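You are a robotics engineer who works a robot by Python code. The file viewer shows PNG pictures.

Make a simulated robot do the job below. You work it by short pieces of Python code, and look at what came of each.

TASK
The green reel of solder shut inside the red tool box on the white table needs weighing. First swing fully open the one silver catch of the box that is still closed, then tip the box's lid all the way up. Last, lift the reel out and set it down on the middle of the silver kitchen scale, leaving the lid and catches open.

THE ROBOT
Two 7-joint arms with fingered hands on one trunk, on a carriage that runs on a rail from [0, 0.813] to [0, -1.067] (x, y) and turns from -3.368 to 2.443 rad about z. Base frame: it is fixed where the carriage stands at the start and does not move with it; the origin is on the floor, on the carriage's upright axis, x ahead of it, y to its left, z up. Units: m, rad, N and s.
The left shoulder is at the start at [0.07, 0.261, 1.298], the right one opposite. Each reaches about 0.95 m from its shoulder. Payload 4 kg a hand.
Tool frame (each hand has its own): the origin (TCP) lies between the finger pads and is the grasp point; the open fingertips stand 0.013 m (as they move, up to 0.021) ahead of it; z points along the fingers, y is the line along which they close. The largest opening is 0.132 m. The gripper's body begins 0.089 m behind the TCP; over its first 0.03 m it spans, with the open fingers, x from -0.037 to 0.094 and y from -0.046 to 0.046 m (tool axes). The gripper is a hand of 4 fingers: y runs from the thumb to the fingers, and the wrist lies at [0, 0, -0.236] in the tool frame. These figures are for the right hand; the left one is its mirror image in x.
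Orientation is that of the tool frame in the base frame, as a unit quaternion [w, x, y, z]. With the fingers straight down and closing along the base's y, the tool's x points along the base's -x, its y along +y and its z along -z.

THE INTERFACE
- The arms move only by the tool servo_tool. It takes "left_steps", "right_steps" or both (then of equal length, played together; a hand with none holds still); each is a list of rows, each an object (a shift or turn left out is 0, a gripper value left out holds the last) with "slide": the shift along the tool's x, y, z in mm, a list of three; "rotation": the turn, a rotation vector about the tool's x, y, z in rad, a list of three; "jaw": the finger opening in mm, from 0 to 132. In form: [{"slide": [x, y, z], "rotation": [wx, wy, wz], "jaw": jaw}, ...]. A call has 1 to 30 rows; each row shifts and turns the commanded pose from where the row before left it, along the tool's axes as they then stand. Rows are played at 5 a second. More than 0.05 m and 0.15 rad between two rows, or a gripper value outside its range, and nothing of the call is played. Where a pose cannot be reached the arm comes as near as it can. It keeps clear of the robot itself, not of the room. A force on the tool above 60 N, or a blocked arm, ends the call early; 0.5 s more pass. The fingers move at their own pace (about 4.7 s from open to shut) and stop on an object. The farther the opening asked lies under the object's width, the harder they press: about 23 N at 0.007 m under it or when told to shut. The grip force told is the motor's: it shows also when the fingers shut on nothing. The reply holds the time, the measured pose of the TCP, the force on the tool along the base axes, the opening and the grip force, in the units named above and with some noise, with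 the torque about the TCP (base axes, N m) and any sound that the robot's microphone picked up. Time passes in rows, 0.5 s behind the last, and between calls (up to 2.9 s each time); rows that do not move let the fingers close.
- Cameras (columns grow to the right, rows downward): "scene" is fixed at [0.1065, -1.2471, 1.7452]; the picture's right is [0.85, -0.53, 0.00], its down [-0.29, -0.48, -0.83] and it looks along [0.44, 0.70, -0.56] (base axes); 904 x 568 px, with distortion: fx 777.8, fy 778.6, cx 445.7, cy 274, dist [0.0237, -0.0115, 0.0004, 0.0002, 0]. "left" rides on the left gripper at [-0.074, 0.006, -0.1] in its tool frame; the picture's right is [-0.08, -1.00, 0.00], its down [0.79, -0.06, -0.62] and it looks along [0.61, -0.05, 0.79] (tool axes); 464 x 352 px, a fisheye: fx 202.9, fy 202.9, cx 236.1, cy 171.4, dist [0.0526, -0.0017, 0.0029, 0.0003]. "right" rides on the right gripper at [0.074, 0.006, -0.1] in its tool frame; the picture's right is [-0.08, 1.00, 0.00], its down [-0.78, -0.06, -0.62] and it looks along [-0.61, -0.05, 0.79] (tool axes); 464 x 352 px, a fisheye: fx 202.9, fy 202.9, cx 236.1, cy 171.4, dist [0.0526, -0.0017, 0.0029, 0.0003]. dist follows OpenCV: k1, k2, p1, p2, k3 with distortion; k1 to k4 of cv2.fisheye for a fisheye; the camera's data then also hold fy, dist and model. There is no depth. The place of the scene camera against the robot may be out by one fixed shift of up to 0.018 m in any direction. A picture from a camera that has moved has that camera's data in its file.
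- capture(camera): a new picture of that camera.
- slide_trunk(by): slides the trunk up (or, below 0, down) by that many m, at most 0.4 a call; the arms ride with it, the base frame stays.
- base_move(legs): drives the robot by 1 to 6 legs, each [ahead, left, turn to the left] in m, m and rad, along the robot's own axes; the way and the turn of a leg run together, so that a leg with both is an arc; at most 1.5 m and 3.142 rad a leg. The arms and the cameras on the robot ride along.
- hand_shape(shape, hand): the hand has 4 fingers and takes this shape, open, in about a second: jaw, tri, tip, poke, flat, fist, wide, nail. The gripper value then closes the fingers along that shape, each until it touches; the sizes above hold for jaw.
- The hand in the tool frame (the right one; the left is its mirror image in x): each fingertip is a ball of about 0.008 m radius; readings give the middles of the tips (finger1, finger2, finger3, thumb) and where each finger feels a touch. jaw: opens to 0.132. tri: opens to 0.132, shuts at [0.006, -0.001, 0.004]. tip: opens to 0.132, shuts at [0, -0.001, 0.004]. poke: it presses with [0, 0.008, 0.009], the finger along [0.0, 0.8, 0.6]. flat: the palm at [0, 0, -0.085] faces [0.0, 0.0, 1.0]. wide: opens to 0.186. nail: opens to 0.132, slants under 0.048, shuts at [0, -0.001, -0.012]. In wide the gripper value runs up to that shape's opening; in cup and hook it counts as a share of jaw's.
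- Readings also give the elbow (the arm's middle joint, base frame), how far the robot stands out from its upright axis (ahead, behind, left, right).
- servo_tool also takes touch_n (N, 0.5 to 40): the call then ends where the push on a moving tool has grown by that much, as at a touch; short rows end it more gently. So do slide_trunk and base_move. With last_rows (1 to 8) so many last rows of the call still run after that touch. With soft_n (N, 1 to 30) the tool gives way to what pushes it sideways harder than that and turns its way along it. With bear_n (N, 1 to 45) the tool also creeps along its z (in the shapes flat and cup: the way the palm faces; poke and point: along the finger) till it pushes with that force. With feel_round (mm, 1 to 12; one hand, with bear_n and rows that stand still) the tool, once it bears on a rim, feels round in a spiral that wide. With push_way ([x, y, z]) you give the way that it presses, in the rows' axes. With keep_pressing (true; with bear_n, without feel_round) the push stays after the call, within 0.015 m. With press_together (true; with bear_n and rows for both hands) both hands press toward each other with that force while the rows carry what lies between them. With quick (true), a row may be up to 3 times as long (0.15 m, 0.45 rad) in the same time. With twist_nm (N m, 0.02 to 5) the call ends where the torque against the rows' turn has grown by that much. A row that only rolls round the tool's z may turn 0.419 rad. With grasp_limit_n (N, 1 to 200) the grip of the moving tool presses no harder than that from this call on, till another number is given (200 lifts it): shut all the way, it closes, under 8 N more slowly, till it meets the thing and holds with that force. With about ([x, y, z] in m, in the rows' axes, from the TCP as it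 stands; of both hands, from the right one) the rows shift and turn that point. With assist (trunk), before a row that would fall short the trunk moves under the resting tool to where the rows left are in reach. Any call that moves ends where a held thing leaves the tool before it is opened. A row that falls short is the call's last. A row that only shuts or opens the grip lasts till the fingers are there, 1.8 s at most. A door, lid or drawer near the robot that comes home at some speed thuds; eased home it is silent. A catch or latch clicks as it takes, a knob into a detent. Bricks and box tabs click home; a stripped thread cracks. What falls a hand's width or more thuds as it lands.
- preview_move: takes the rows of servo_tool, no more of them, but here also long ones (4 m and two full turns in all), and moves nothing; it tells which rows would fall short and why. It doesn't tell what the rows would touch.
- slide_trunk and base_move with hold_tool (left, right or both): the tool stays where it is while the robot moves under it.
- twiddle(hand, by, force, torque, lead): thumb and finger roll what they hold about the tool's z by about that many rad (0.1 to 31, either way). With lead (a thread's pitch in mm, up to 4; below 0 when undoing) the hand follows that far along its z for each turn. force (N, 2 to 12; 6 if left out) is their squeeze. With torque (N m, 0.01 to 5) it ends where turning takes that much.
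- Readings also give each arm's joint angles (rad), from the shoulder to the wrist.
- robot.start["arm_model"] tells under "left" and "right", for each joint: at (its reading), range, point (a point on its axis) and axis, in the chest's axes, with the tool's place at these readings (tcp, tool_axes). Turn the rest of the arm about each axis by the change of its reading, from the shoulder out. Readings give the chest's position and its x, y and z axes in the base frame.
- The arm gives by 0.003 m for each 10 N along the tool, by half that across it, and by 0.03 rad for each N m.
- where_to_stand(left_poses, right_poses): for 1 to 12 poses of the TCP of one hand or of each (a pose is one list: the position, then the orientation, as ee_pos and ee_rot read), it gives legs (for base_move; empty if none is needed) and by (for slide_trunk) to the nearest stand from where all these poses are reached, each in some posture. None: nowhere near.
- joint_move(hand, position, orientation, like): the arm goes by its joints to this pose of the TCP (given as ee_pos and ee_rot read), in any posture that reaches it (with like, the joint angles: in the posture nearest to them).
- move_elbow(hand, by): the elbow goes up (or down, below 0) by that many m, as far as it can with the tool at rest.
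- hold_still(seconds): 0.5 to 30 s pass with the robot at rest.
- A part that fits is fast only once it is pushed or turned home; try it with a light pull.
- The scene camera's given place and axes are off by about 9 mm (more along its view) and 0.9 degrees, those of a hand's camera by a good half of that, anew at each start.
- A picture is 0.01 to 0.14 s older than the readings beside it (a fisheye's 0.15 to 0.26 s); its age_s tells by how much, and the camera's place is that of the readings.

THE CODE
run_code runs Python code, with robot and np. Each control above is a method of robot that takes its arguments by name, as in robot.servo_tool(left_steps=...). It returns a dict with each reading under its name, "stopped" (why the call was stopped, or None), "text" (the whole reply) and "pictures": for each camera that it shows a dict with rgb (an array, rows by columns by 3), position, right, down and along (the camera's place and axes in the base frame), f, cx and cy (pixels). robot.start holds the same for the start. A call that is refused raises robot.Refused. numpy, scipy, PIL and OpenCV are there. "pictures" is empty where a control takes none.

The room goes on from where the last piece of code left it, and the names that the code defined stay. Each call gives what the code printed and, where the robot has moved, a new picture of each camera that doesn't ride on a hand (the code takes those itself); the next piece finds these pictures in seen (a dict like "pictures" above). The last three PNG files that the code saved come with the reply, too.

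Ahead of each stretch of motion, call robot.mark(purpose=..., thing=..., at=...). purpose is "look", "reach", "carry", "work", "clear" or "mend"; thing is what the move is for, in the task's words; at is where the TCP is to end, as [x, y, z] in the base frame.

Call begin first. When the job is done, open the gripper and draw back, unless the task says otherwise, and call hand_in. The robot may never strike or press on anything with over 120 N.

Request:
begin()

```text
The code runs in /workdir/runs/start0.
t: 0.0
left_ee_pos: [0.5077, -0.0742, 1.2615]
left_ee_rot: [0.0, -0.001, 1.0, 0.0]
left_ft_force: [0.1, -0.1, -0.2]
left_moment: [0.0, 0.02, 0.01]
left_width: 0.1318
left_gripper_force: 0.0
left_shape: jaw
left_fingertips: [[-0.0225, 0.074, 0.005], [0.0, 0.0738, 0.0047], [0.0229, 0.0738, 0.0048], [0.0001, -0.0759, 0.0043]]
left_joint angles: [2.117, 0.019, -1.84, 1.201, -0.972, 1.557, -0.468]
left_elbow: [0.3931, 0.2378, 1.4833]
right_ee_pos: [0.3162, -0.4528, 1.2839]
right_ee_rot: [0.0, 0.0, 1.0, 0.0]
right_ft_force: [-0.2, -0.3, 1.0]
right_moment: [-0.03, 0.01, -0.04]
right_width: 0.132
right_gripper_force: 0.1
right_shape: jaw
right_fingertips: [[0.0229, 0.0734, 0.0049], [0.0003, 0.0743, 0.0052], [-0.0232, 0.0743, 0.0052], [-0.0002, -0.0757, 0.0036]]
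right_joint angles: [0.447, 1.817, 0.051, 2.004, -1.133, 1.918, 2.03]
right_elbow: [0.0565, -0.6227, 1.3957]
trunk travel left (down, up): [-0.775, 0.165]
robot x, y, heading: [-0.0004, -0.0014, 0.005]
stands out: [0.612, 0.218, 1.023, 1.277]
chest position: [0.0012, -0.0005, 1.2969]
chest axes: [[1.0, 0.0, 0.0], [0.0, 1.0, 0.0], [0.0, 0.0, 1.0]]
at 0 s; pictures: scene
```

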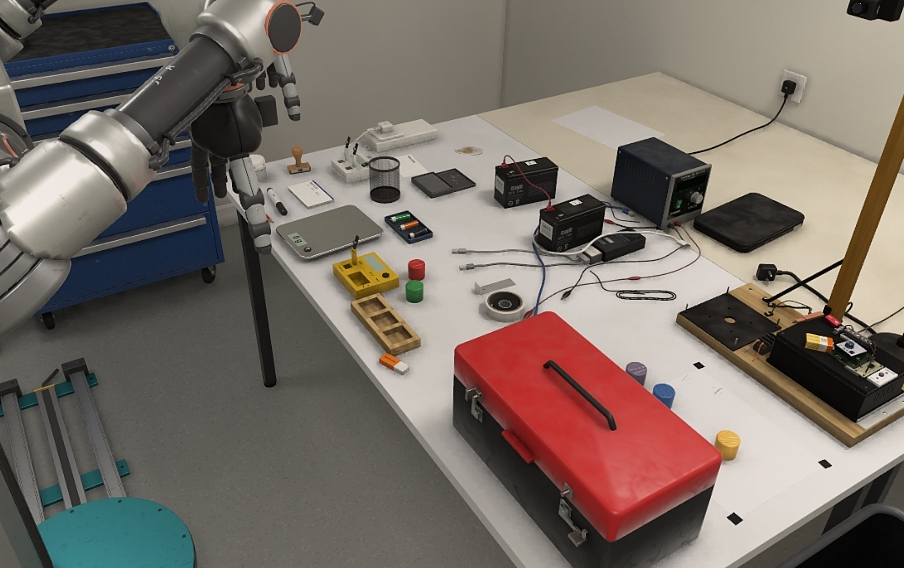

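```python
import cv2, json
from PIL import Image
print(robot.start.keys())
for k,v in robot.start.items():
    if k not in('pictures','text'): print(k, v)
p=robot.start['pictures']['scene']
print({k:(v if k!='rgb' else v.shape) for k,v in p.items()})
def save(img,name,scale=1,crop=None):
    if crop is not None:
        x0,y0,x1,y1=crop; img=img[y0:y1,x0:x1]
    if scale!=1: img=cv2.resize(img,None,fx=scale,fy=scale,interpolation=cv2.INTER_CUBIC)
    Image.fromarray(img).save(name)
save(p['rgb'],'box.png',4,(430,290,740,568))
L=robot.capture(camera='left'); R=robot.capture(camera='right')
print(L.keys())
L0=L['pictures']['left']; R0=R['pictures']['right']
print({k:(v if k!='rgb' else v.shape) for k,v in L0.items()})
print({k:(v if k!='rgb' else v.shape) for k,v in R0.items()})
save(L0['rgb'],'l.png',2); save(R0['rgb'],'r.png',2)
```

```text
dict_keys(['stopped', 'text', 't', 'left_ee_pos', 'left_ee_rot', 'left_ft_force', 'left_moment', 'left_width', 'left_gripper_force', 'left_shape', 'left_fingertips', 'left_joint angles', 'left_elbow', 'right_ee_pos', 'right_ee_rot', 'right_ft_force', 'right_moment', 'right_width', 'right_gripper_force', 'right_shape', 'right_fingertips', 'right_joint angles', 'right_elbow', 'trunk travel left (down, up)', 'robot x, y, heading', 'stands out', 'chest position', 'chest axes', 'pictures', 'arm_model'])
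stopped None
t 0.0
left_ee_pos [0.5077, -0.0742, 1.2615]
left_ee_rot [0.0, -0.001, 1.0, 0.0]
left_ft_force [0.1, -0.1, -0.2]
left_moment [0.0, 0.02, 0.01]
left_width 0.1318
left_gripper_force 0.0
left_shape jaw
left_fingertips [[-0.0225, 0.074, 0.005], [0.0, 0.0738, 0.0047], [0.0229, 0.0738, 0.0048], [0.0001, -0.0759, 0.0043]]
left_joint angles [2.117, 0.019, -1.84, 1.201, -0.972, 1.557, -0.468]
left_elbow [0.3931, 0.2378, 1.4833]
right_ee_pos [0.3162, -0.4528, 1.2839]
right_ee_rot [0.0, 0.0, 1.0, 0.0]
right_ft_force [-0.2, -0.3, 1.0]
right_moment [-0.03, 0.01, -0.04]
right_width 0.132
right_gripper_force 0.1
right_shape jaw
right_fingertips [[0.0229, 0.0734, 0.0049], [0.0003, 0.0743, 0.0052], [-0.0232, 0.0743, 0.0052], [-0.0002, -0.0757, 0.0036]]
right_joint angles [0.447, 1.817, 0.051, 2.004, -1.133, 1.918, 2.03]
right_elbow [0.0565, -0.6227, 1.3957]
trunk travel left (down, up) [-0.775, 0.165]
robot x, y, heading [-0.0004, -0.0014, 0.005]
stands out [0.612, 0.218, 1.023, 1.277]
chest position [0.0012, -0.0005, 1.2969]
chest axes [[1.0, 0.0, 0.0], [0.0, 1.0, 0.0], [0.0, 0.0, 1.0]]
arm_model {'left': {'at': [2.11778, 0.01955, -1.8387, 1.20166, -0.97302, 1.55631, -0.4674], 'range': [[-1.15192, 2.96706], [-0.40143, 2.56563], [-2.56563, 2.56563], [0.03491, 2.51327], [-2.86234, 2.86234], [-2.00713, 2.00713], [-3.00197, 3.00197]], 'point': [[0.07, 0.1879, 0.0], [0.07, 0.261, 0.0], [0.1655, 0.2632, 0.0581], [0.393, 0.2381, 0.187], [0.464, 0.1552, 0.2031], [0.5077, -0.0744, 0.1999], [0.5077, -0.0745, 0.1449]], 'axis': [[0.0, -1.0, 0.0], [-0.5201, 0.0, 0.8541], [-0.8539, -0.0196, -0.52], [0.4971, 0.2647, -0.8263], [-0.4516, 0.8921, 0.0141], [0.8922, 0.4516, 0.0003], [-0.0004, 0.0002, 1.0]], 'slides': [False, False, False, False, False, False, False], 'tcp': [0.5077, -0.0745, -0.0364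], 'tool_axes': [[-1.0, -0.0011, -0.0004], [-0.0011, 1.0, -0.0002], [0.0004, -0.0002, -1.0]]}, 'right': {'at': [0.44768, 1.81759, 0.05009, 2.00311, -1.13202, 1.91759, 2.03052], 'range': [[-1.15192, 2.96706], [-0.40143, 2.56563], [-2.56563, 2.56563], [0.03491, 2.51327], [-2.86234, 2.86234], [-2.00713, 2.00713], [-3.00197, 3.00197]], 'point': [[0.07, -0.188, 0.0], [0.07, -0.2611, 0.0], [0.0582, -0.3695, 0.0246], [0.0582, -0.622, 0.0969], [0.1558, -0.6053, 0.1454], [0.3164, -0.4535, 0.2218], [0.3164, -0.4535, 0.1668]], 'axis': [[0.0, -1.0, 0.0], [-0.9015, 0.0, -0.4328], [-0.1057, -0.9697, 0.2202], [-0.4643, 0.244, 0.8514], [0.8427, 0.4174, 0.34], [-0.4439, 0.8961, 0.0001], [0.0001, 0.0002, -1.0]], 'slides': [False, False, False, False, False, False, False], 'tcp': [0.3164, -0.4534, -0.0145], 'tool_axes': [[-1.0, -0.0001, -0.0001], [-0.0001, 1.0, 0.0002], [0.0001, 0.0002, -1.0]]}}
{'position': array([ 0.1065, -1.2471,  1.7452]), 'right': array([ 0.8503, -0.5263,  0.    ]), 'down': array([-0.2946, -0.4759, -0.8287]), 'along': array([ 0.4362,  0.7046, -0.5597]), 'f': 777.8, 'cx': 445.7, 'cy': 274.0, 'fy': 778.6, 'dist': array([ 0.0237, -0.0115,  0.0004,  0.0002,  0.    ]), 'model': 'radial', 'age_s': 0.108, 'rgb': (568, 904, 3)}
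dict_keys(['stopped', 'text', 'taken', 'pictures'])
{'position': array([ 0.5809, -0.0687,  1.3619]), 'right': array([ 8.020e-02, -9.968e-01, -2.000e-04]), 'down': array([-0.7844, -0.0632,  0.617 ]), 'along': array([-0.615 , -0.0492, -0.787 ]), 'f': 202.9, 'cx': 236.1, 'cy': 171.4, 'fy': 202.9, 'dist': array([ 0.0526, -0.0017,  0.0029,  0.0003]), 'model': 'fisheye', 'age_s': 0.22, 'rgb': (352, 464, 3)}
{'position': array([ 0.2418, -0.4476,  1.3837]), 'right': array([7.79e-02, 9.97e-01, 1.00e-04]), 'down': array([ 0.7854, -0.0614,  0.6159]), 'along': array([ 0.614 , -0.0479, -0.7879]), 'f': 202.9, 'cx': 236.1, 'cy': 171.4, 'fy': 202.9, 'dist': array([ 0.0526, -0.0017,  0.0029,  0.0003]), 'model': 'fisheye', 'age_s': 0.219, 'rgb': (352, 464, 3)}
at 0 s; pictures: box.png, l.png, r.png
```

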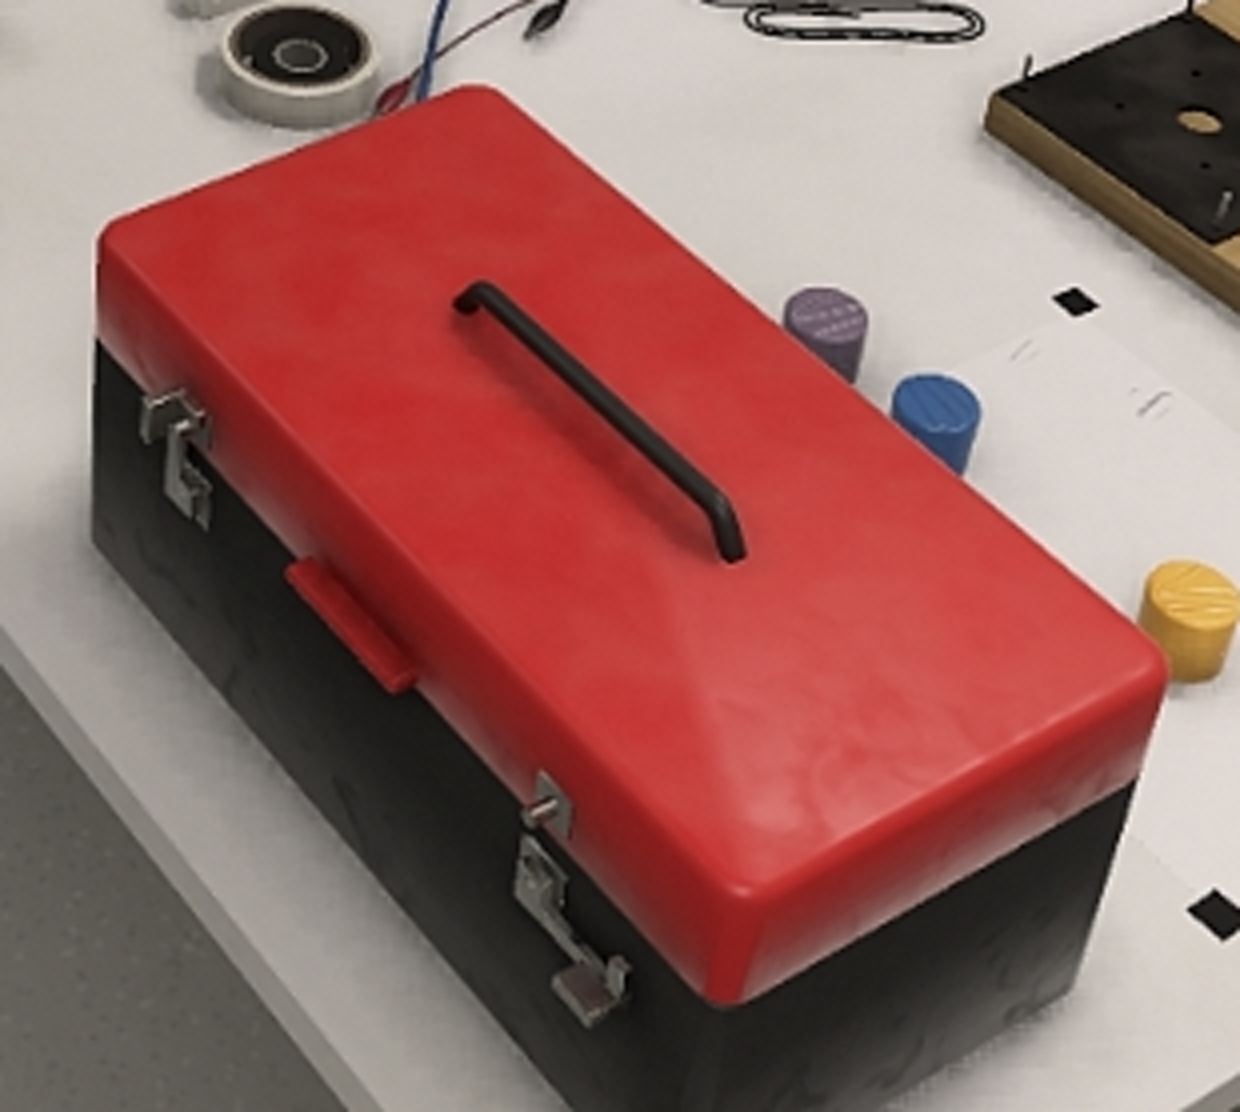

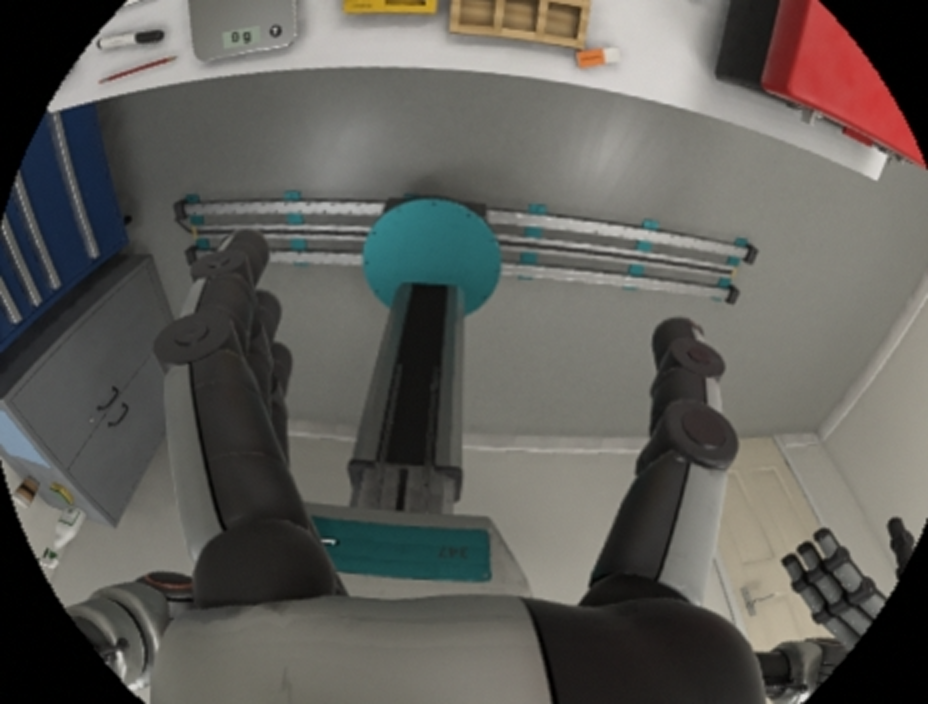

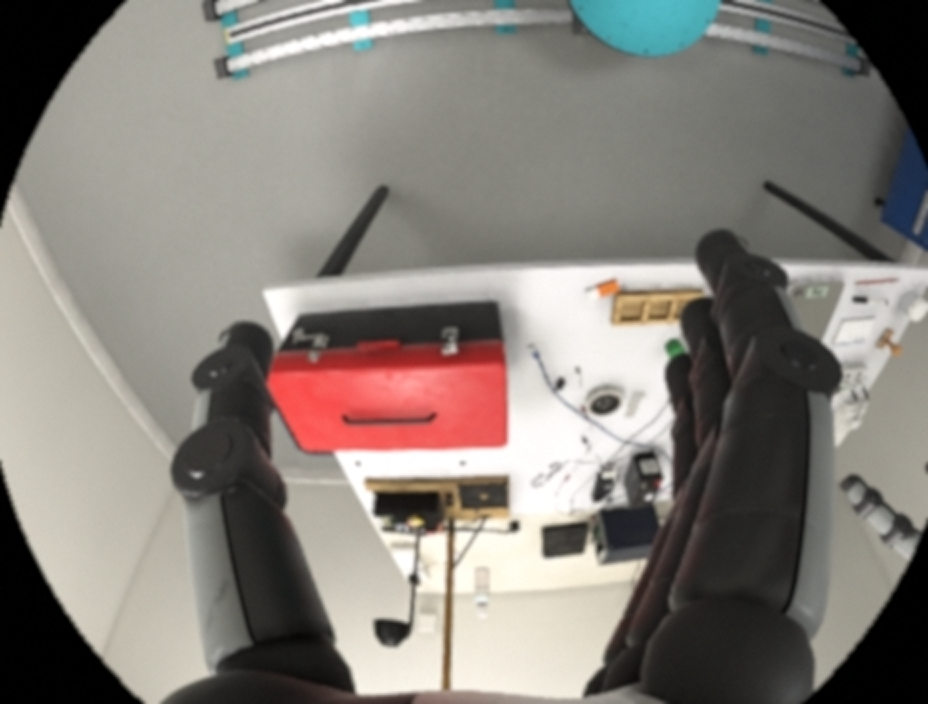

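```python
from scipy.spatial.transform import Rotation as Rot
def ray(p,u,v):
    K=np.array([[p['f'],0,p['cx']],[0,p.get('fy',p['f']),p['cy']],[0,0,1.]])
    pt=np.array([[[u,v]]],float)
    if p['model']=='fisheye':
        xd=(u-p['cx'])/p['f']; yd=(v-p['cy'])/p['fy']; td=np.hypot(xd,yd); k=p['dist']; t=td
        for _ in range(30):
            t-= (t*(1+k[0]*t**2+k[1]*t**4+k[2]*t**6+k[3]*t**8)-td)/(1+3*k[0]*t**2+5*k[1]*t**4+7*k[2]*t**6+9*k[3]*t**8)
        c=np.array([np.sin(t)*xd/td,np.sin(t)*yd/td,np.cos(t)])
    else:
        x,y=cv2.undistortPoints(pt,K,np.array(p['dist']))[0,0]; c=np.array([x,y,1.])
    d=c[0]*np.array(p['right'])+c[1]*np.array(p['down'])+c[2]*np.array(p['along'])
    return np.array(p['position']),d/np.linalg.norm(d)
def proj(p,X):
    X=np.atleast_2d(X)-np.array(p['position'])
    c=np.stack([X@np.array(p['right']),X@np.array(p['down']),X@np.array(p['along'])],1)
    k=p['dist']
    if p['model']=='fisheye':
        r=np.hypot(c[:,0],c[:,1]); t=np.arctan2(r,c[:,2]); td=t*(1+k[0]*t**2+k[1]*t**4+k[2]*t**6+k[3]*t**8)
        o=np.stack([p['cx']+p['f']*td*c[:,0]/r,p['cy']+p['fy']*td*c[:,1]/r],1)
    else:
        x=c[:,0]/c[:,2]; y=c[:,1]/c[:,2]; r2=x*x+y*y; s=1+k[0]*r2+k[1]*r2**2+k[4]*r2**3
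        o=np.stack([p['cx']+p['f']*(x*s+2*k[2]*x*y+k[3]*(r2+2*x*x)),p['cy']+p['fy']*(y*s+k[2]*(r2+2*y*y)+2*k[3]*x*y)],1)
    return o
def tri(*obs):
    A=np.zeros((3,3));b=np.zeros(3);rs=[]
    for p,u,v in obs:
        o,d=ray(p,u,v); M=np.eye(3)-np.outer(d,d); A+=M;b+=M@o;rs.append((o,M))
    X=np.linalg.solve(A,b)
    return X.round(4),[round(float(np.linalg.norm(M@(X-o))),4) for o,M in rs]
def onz(p,u,v,z):
    o,d=ray(p,u,v); return (o+d*(z-o[2])/d[2]).round(4)
def avg(cam,n=8):
    ps=[robot.capture(camera=cam)['pictures'][cam] for _ in range(n)]
    q=dict(ps[-1]); q['rgb']=np.mean([x['rgb'].astype(float) for x in ps],0).round().astype(np.uint8)
    for k in('position','right','down','along'): q[k]=np.mean([x[k] for x in ps],0)
    return q
def zoom(p,crop,scale,name,step=10,pts=None,gamma=1.0):
    x0,y0,x1,y1=crop
    img=cv2.resize(p['rgb'][y0:y1,x0:x1],None,fx=scale,fy=scale,interpolation=cv2.INTER_CUBIC)
    if gamma!=1: img=(255*(img/255.)**gamma).astype(np.uint8)
    img=np.ascontiguousarray(img)
    for x in range((x0//step+1)*step,x1,step):
        X=int((x-x0+.5)*scale); cv2.line(img,(X,0),(X,8),(0,255,255),1); cv2.putText(img,str(x),(X-12,20),0,0.4,(0,255,255),1)
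    for y in range((y0//step+1)*step,y1,step):
        Y=int((y-y0+.5)*scale); cv2.line(img,(0,Y),(8,Y),(0,255,255),1); cv2.putText(img,str(y),(10,Y+4),0,0.4,(0,255,255),1)
    if pts is not None:
        for u,v in proj(p,np.array(pts)):
            cv2.circle(img,(int((u-x0+.5)*scale),int((v-y0+.5)*scale)),3,(0,255,0),-1)
    Image.fromarray(img).save(name)
S0=avg('scene'); R0=avg('right'); L0=avg('left')
zoom(S0,(450,370,510,430),16,'a.png',gamma=0.8)
zoom(S0,(540,475,610,555),13,'b.png',gamma=0.8)
zoom(R0,(125,135,265,235),8,'c.png')
```

```text
at 0 s; pictures: a.png, b.png, c.png
```

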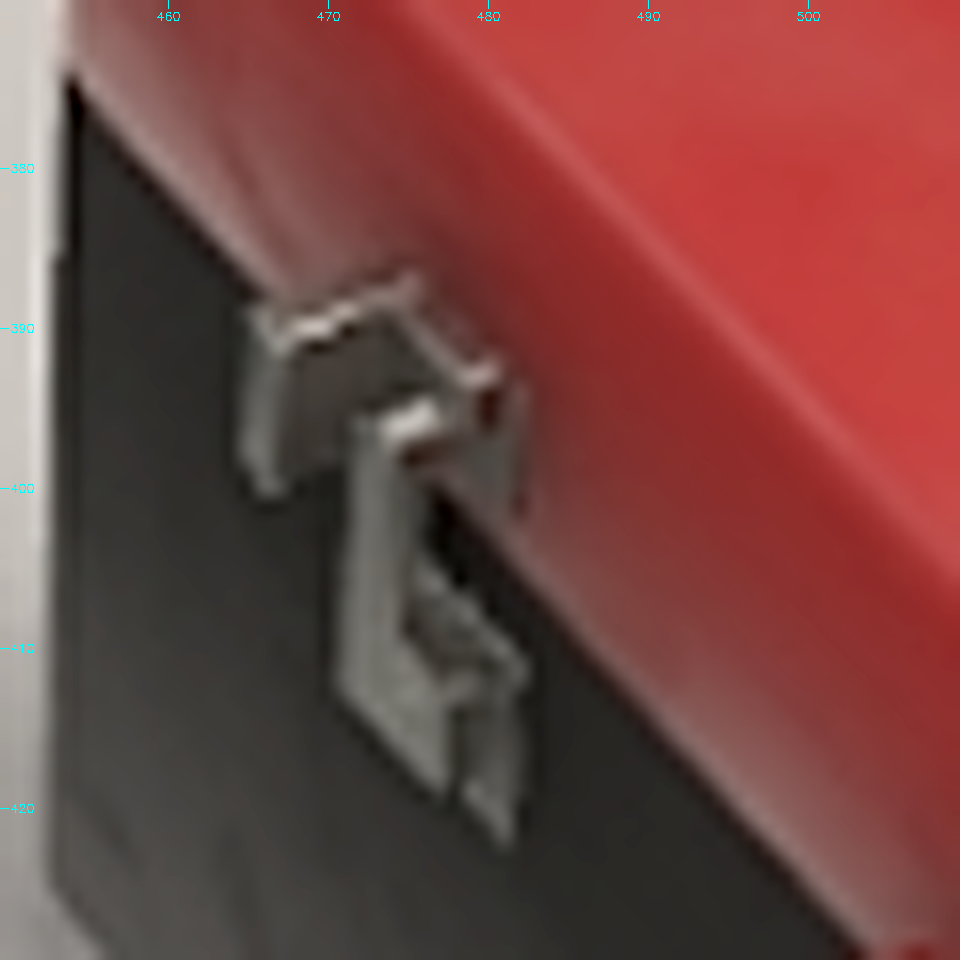

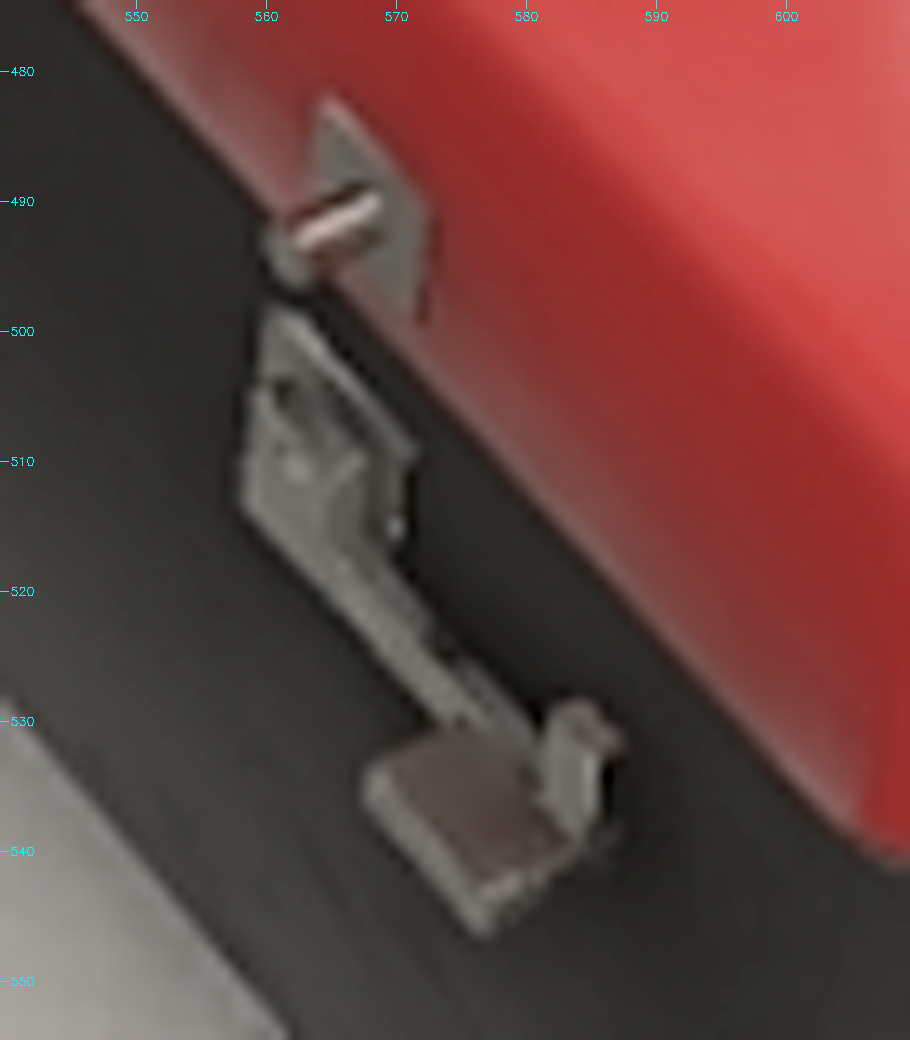

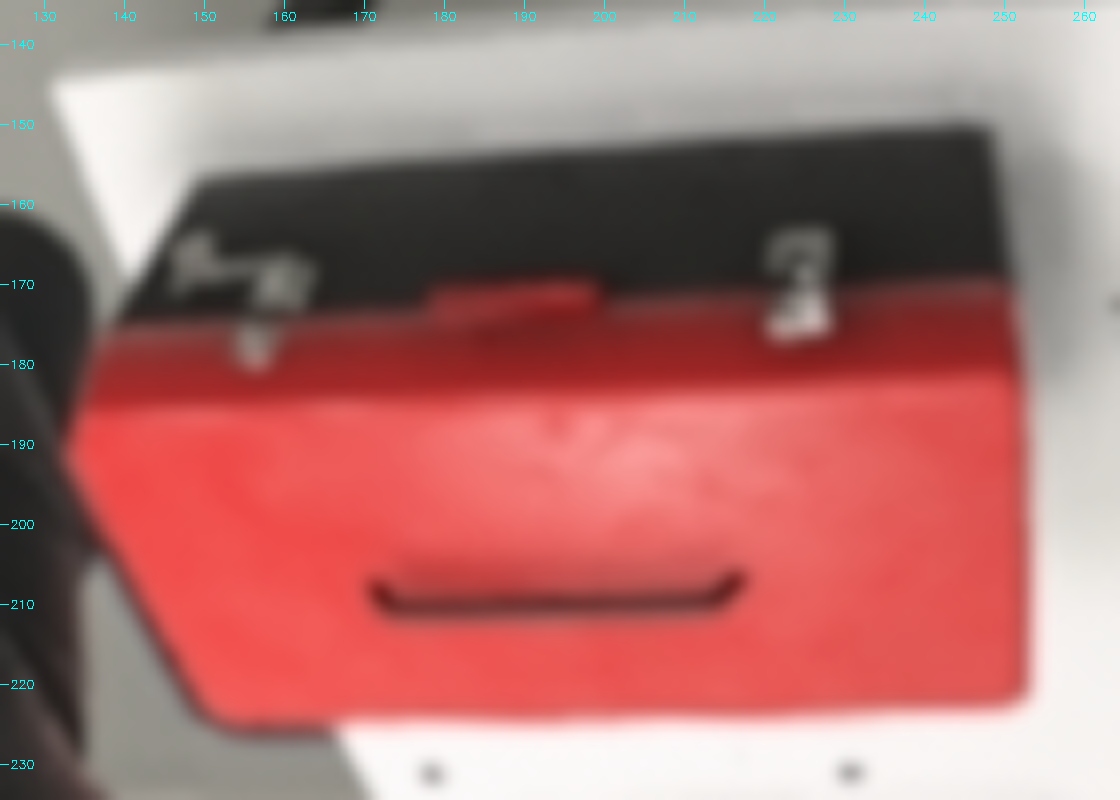

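```python
print('box bottom far-front', tri((S0,452.7,424.5),(R0,248.3,150.3)))
print('seam far-front', tri((S0,453.7,373.8),(R0,250.7,169.8)))
print('seam near-front', tri((S0,609,541),(R0,138.7,175.6)))
print('pin open', tri((S0,566,491.5),(R0,156.3,178)))
print('tab open', tri((S0,576,537),(R0,148.5,166)))
print('pivot open', tri((S0,563,511),(R0,160,169)))
print('tab closed top', tri((S0,469.5,389.5),(R0,226.5,174)))
print('handle foot far', tri((S0,546,366.5),(R0,217,206.5)))
print('handle foot near', tri((S0,613,428.5),(R0,171.5,207.5)))
print('lip far', tri((S0,501.5,432.5),(R0,199,170.3)))
print('lip near', tri((S0,528,462),(R0,177.8,171.5)))
print('marker1', tri((S0,698.5,365.3),(R0,230.7,231)))
print('marker2', tri((S0,825,464),(R0,178.5,231.3)))
zoom(S0,(260,190,440,390),6,'a.png')
zoom(L0,(70,0,464,100),3,'b.png',step=20)
zoom(R0,(260,120,440,240),6,'c.png')
```

```text
box bottom far-front (array([ 0.6226, -0.4342,  0.7819]), [0.0016, 0.0016])
seam far-front (array([ 0.6247, -0.4321,  0.893 ]), [0.0026, 0.0026])
seam near-front (array([ 0.6253, -0.8086,  0.8872]), [0.0034, 0.0034])
pin open (array([ 0.6167, -0.7305,  0.9125]), [0.0008, 0.0008])
tab open (array([ 0.6039, -0.7701,  0.8665]), [0.0039, 0.0039])
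pivot open (array([ 0.6151, -0.7296,  0.8707]), [0.0027, 0.0027])
tab closed top (array([ 0.609 , -0.5041,  0.9237]), [0.0011, 0.0011])
handle foot far (array([ 0.7224, -0.5459,  0.9477]), [0.0026, 0.0026])
handle foot near (array([ 0.7211, -0.7003,  0.947 ]), [0.0028, 0.0028])
lip far (array([ 0.6087, -0.5888,  0.9019]), [0.0036, 0.0036])
lip near (array([ 0.6071, -0.6563,  0.903 ]), [0.0035, 0.0035])
marker1 (array([ 1.1042, -0.5419,  0.7745]), [0.0027, 0.0027])
marker2 (array([ 1.0978, -0.8205,  0.7727]), [0.0014, 0.0014])
at 0 s; pictures: a.png, b.png, c.png
```

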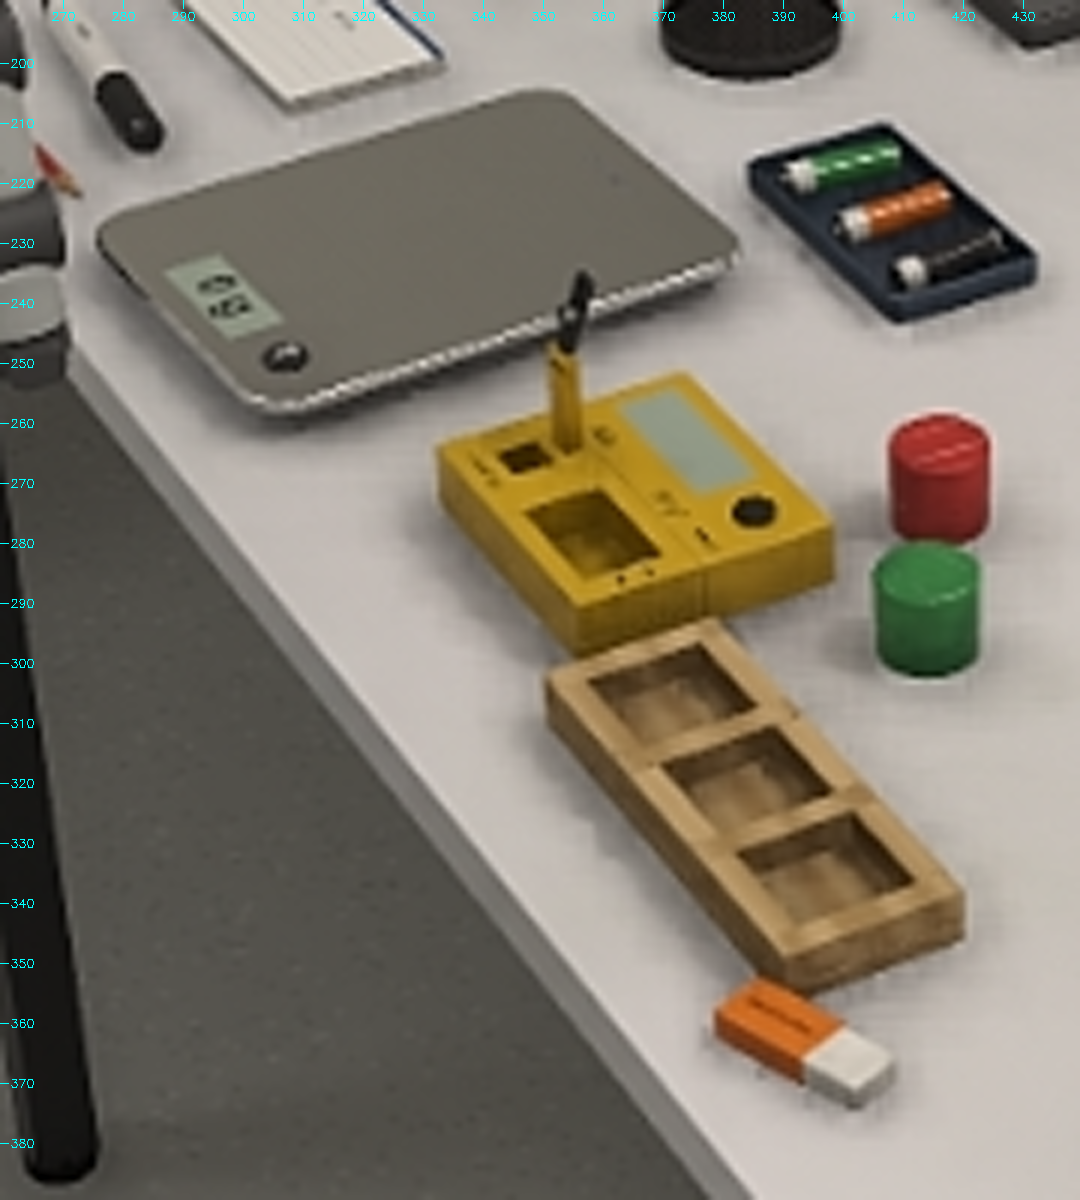

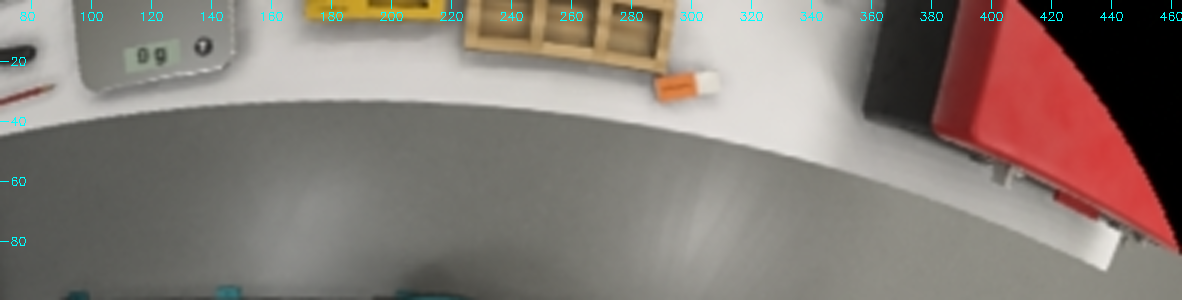

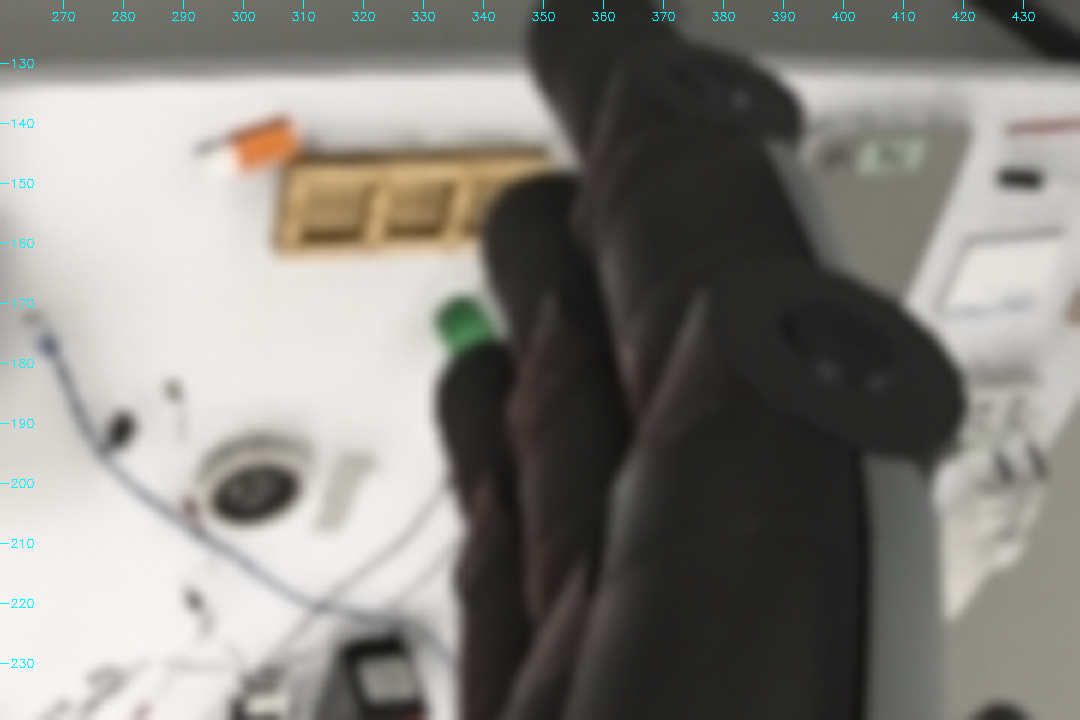

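```python
def RQ(q): return Rot.from_quat([q[1],q[2],q[3],q[0]])
def QR(R):
    q=R.as_quat(); return [float(q[3]),float(q[0]),float(q[1]),float(q[2])]
st=robot.start
def tips(st,h): return np.array(st[h+'_ee_pos'])+RQ(st[h+'_ee_rot']).apply(np.array(st[h+'_fingertips']))
zoom(S0,(180,60,320,270),5,'a.png',pts=np.vstack([tips(st,'left'),tips(st,'right')]),gamma=0.7)
zoom(R0,(70,100,430,260),3,'b.png',step=20,pts=tips(st,'right'),gamma=0.6)
zoom(L0,(60,100,420,260),3,'c.png',step=20,pts=tips(st,'left'),gamma=0.6)
def ori(z,y):
    z=np.array(z,float); z/=np.linalg.norm(z); y=np.array(y,float); y-=z*(y@z); y/=np.linalg.norm(y)
    return Rot.from_matrix(np.stack([np.cross(y,z),y,z],1))
def pitch(a): a=np.radians(a); return [np.cos(a),0,-np.sin(a)]
poses=[[0.6,-0.505,0.915]+QR(ori(pitch(10),[0,1,0])),
[0.6,-0.47,0.865]+QR(ori(pitch(10),[0,0,-1])),
[0.61,-0.62,0.9]+QR(ori(pitch(5),[0,0,-1])),
[0.68,-0.62,1.05]+QR(ori(pitch(40),[0,0,-1])),
[0.87,-0.62,1.09]+QR(ori(pitch(80),[-1,0,0])),
[0.72,-0.72,0.8]+QR(ori(pitch(90),[0,1,0])),
[0.72,-0.52,0.8]+QR(ori(pitch(90),[0,1,0]))]
print(robot.where_to_stand(right_poses=poses))
print('button',tri((S0,306.8,248.8),(L0,137.3,15),(R0,398.5,145.5)))
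print('disp',tri((S0,296.5,239),(L0,120,17.8),(R0,408,145.3)))
print('eraser',tri((S0,389,359),(L0,295,28),(R0,303,144.5)))
print('boxb',tri((S0,452.7,424.5),(L0,358,38),(R0,248.3,150.3)))
print('seam',tri((S0,453.7,373.8),(L0,381,43.5),(R0,250.7,169.8)))
print('tab',tri((S0,469.5,389.5),(L0,405.5,58),(R0,226.5,174)))
print('table corner',tri((L0,438.5,89.5),(R0,130.5,144.5)))
```

```text
{'stopped': None, 'text': 'legs: [[-0.0001, -0.45, 0.0], [0.0, 0.0, 1.047]]\nby: 0.0', 'legs': [[-0.0001, -0.45, 0.0], [0.0, 0.0, 1.047]], 'by': 0.0, 'pictures': {}}
button (array([0.6291, 0.1954, 0.7919]), [0.0074, 0.004, 0.0083])
disp (array([0.6271, 0.2485, 0.7926]), [0.0066, 0.0045, 0.0064])
eraser (array([ 0.6149, -0.227 ,  0.7763]), [0.0068, 0.005, 0.0102])
boxb (array([ 0.6326, -0.4255,  0.7648]), [0.0051, 0.0052, 0.0085])
seam (array([ 0.6309, -0.4255,  0.8818]), [0.0046, 0.005, 0.0066])
tab (array([ 0.6174, -0.4967,  0.9089]), [0.005, 0.0074, 0.0093])
table corner (array([ 0.5748, -0.8897,  0.7351]), [0.0051, 0.0051])
at 0 s; pictures: scene, a.png, b.png, c.png
```

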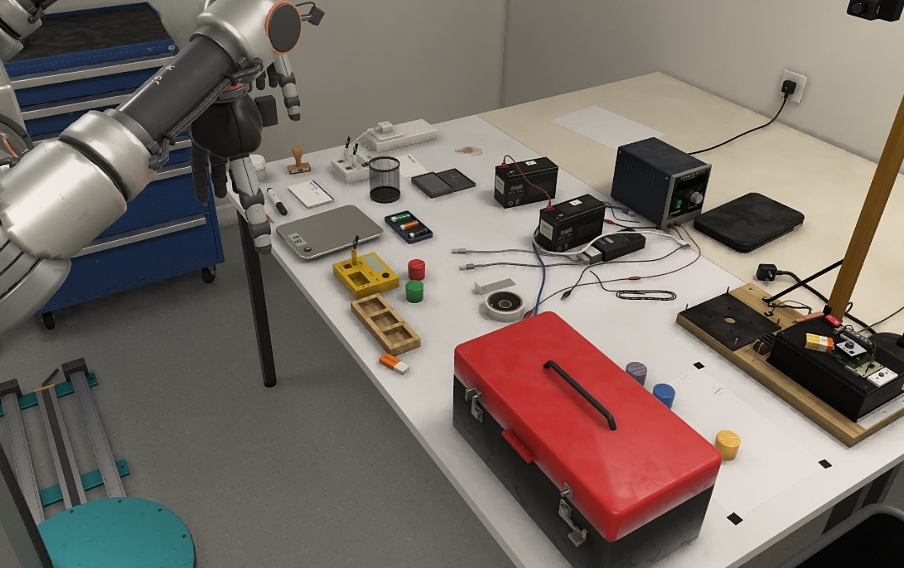

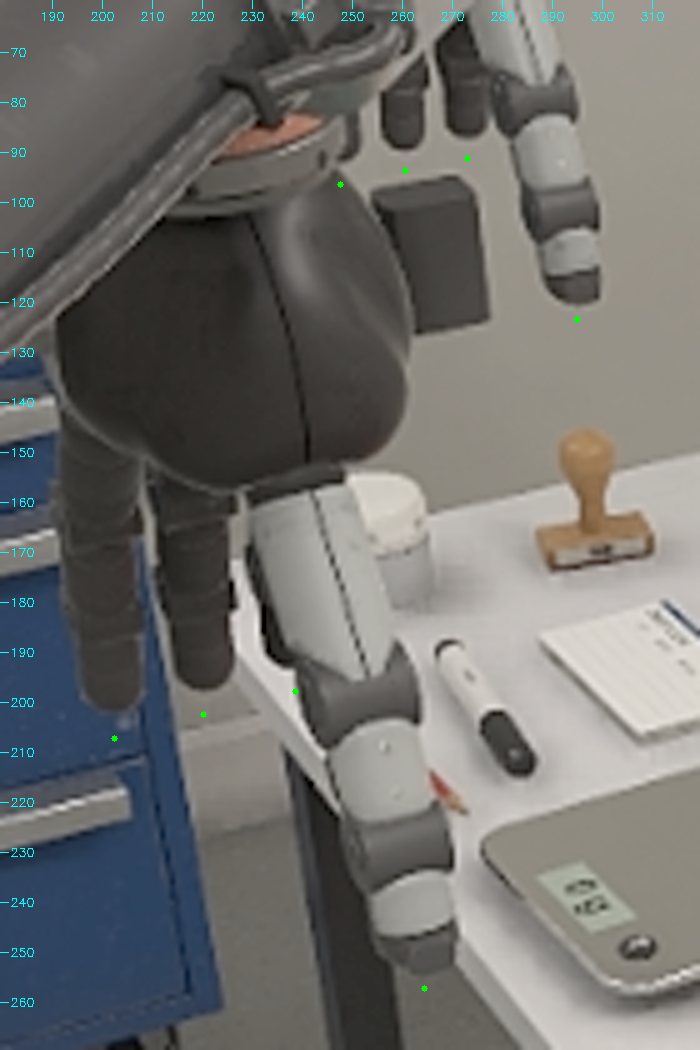

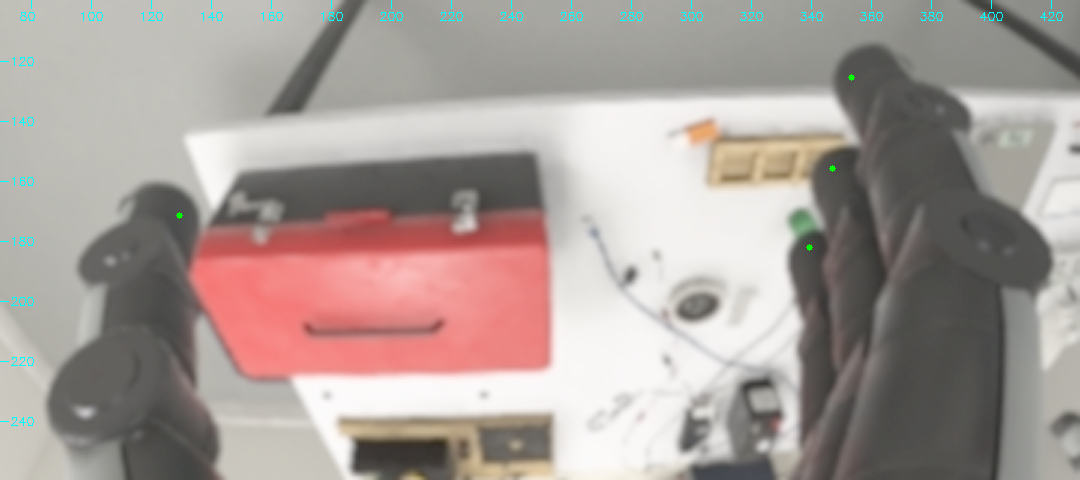

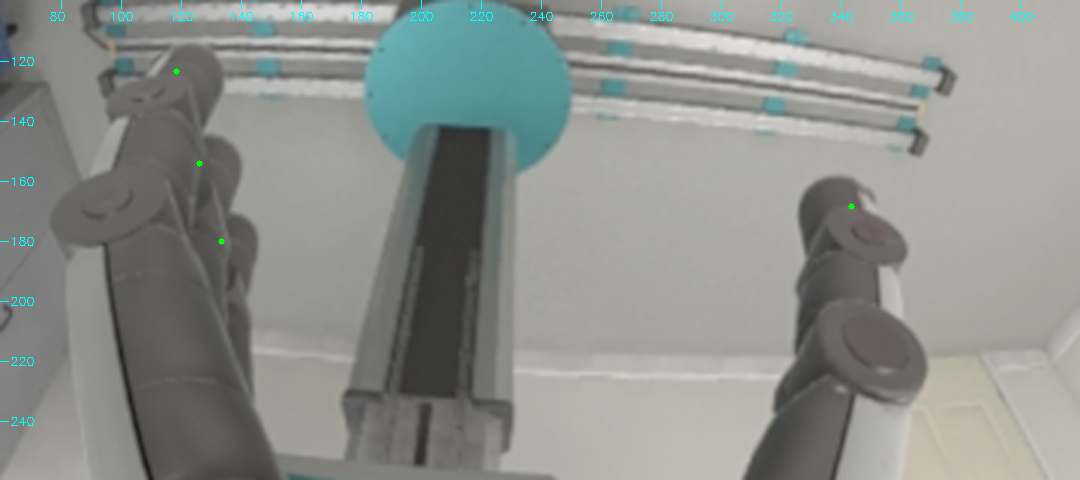

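```python
def multi(items,name):
    ims=[]
    for p,crop,sc,g in items:
        zoom(p,crop,sc,'/tmp/_t.jpg',gamma=g); ims.append(np.array(Image.open('/tmp/_t.jpg')))
    H=max(i.shape[0] for i in ims)
    Image.fromarray(np.hstack([np.pad(i,((0,H-i.shape[0]),(0,4),(0,0))) for i in ims])).save(name)
from scipy.ndimage import map_coordinates, gaussian_filter
from scipy.optimize import least_squares
def fitcirc(p,c,r,a0,a1,w=3.5,fixr=None):
    g=(p['rgb'].astype(float)).mean(2); c=np.array(c,float)
    for it in range(3):
        P=[]
        for a in np.radians(np.linspace(a0,a1,25)):
            d=np.array([np.cos(a),np.sin(a)]); s=np.arange(r-w,r+w,0.1)
            val=map_coordinates(g,[c[1]+s*d[1],c[0]+s*d[0]],order=3); gr=np.abs(np.gradient(val))
            P.append(c+s[np.argmax(gr)]*d)
        P=np.array(P)
        f=lambda x: np.linalg.norm(P-x[:2],axis=1)-(fixr or x[2])
        x=least_squares(f,[*c,r],loss='soft_l1',f_scale=0.2).x; c=x[:2]; r=fixr or x[2]
    return c.round(1),round(r,1),round(float(np.std(f(x))),2)
print('R thumb',fitcirc(R0,(123,173),12,-130,10))
print('R f1',fitcirc(R0,(359.5,126),12,-200,-70))
print('R f2',fitcirc(R0,(351.5,160),11.5,-200,-90))
print('R f3',fitcirc(R0,(343,186),10.5,-200,-100))
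print('L thumb',fitcirc(L0,(337,170),11.5,-200,-90))
print('L f1',fitcirc(L0,(122.5,125.5),11,-100,20))
print('L f2',fitcirc(L0,(129.5,155.5),10.5,-80,20))
print('L f3',fitcirc(L0,(136,180.5),9.5,-80,20))
print('S rf1',fitcirc(S0,(201.8,196),6,0,180,2))
print('S rf2',fitcirc(S0,(220,191.3),6,0,180,2))
print('S rth',fitcirc(S0,(263,247),7.5,0,180,2))
print('S lf2',fitcirc(S0,(260,85),4.3,0,180,2))
print('S lf1',fitcirc(S0,(272.5,82.5),4.3,0,180,2))
print('S lth',fitcirc(S0,(294.3,115),5,0,180,2))
multi([((R0),(100,150,145,195),10,0.6),(R0,(325,105,385,200),8,0.6)],'a.png')
multi([((L0),(105,105,155,200),8,0.8),(L0,(315,150,365,195),10,0.8)],'b.png')
```

```text
R thumb (array([122.6, 173.7]), np.float64(13.5), 0.14)
R f1 (array([360.2, 127.2]), np.float64(12.9), 0.11)
R f2 (array([350.9, 159.6]), np.float64(11.4), 0.86)
R f3 (array([342.6, 186.6]), np.float64(10.6), 0.08)
L thumb (array([337.7, 170.7]), np.float64(12.3), 0.14)
L f1 (array([122.9, 125.1]), np.float64(11.3), 1.23)
L f2 (array([129.1, 155.7]), np.float64(11.2), 0.06)
L f3 (array([135.6, 180.3]), np.float64(10.1), 0.09)
S rf1 (array([202.1, 196.2]), np.float64(5.6), 0.55)
S rf2 (array([220.1, 191.1]), np.float64(6.6), 0.44)
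S rth (array([263.1, 246.1]), np.float64(8.5), 0.58)
S lf2 (array([260.1,  85.2]), np.float64(4.5), 0.11)
S lf1 (array([273.2,  82.2]), np.float64(5.1), 0.27)
S lth (array([294.3, 114.7]), np.float64(5.9), 0.4)
at 0 s; pictures: a.png, b.png
```

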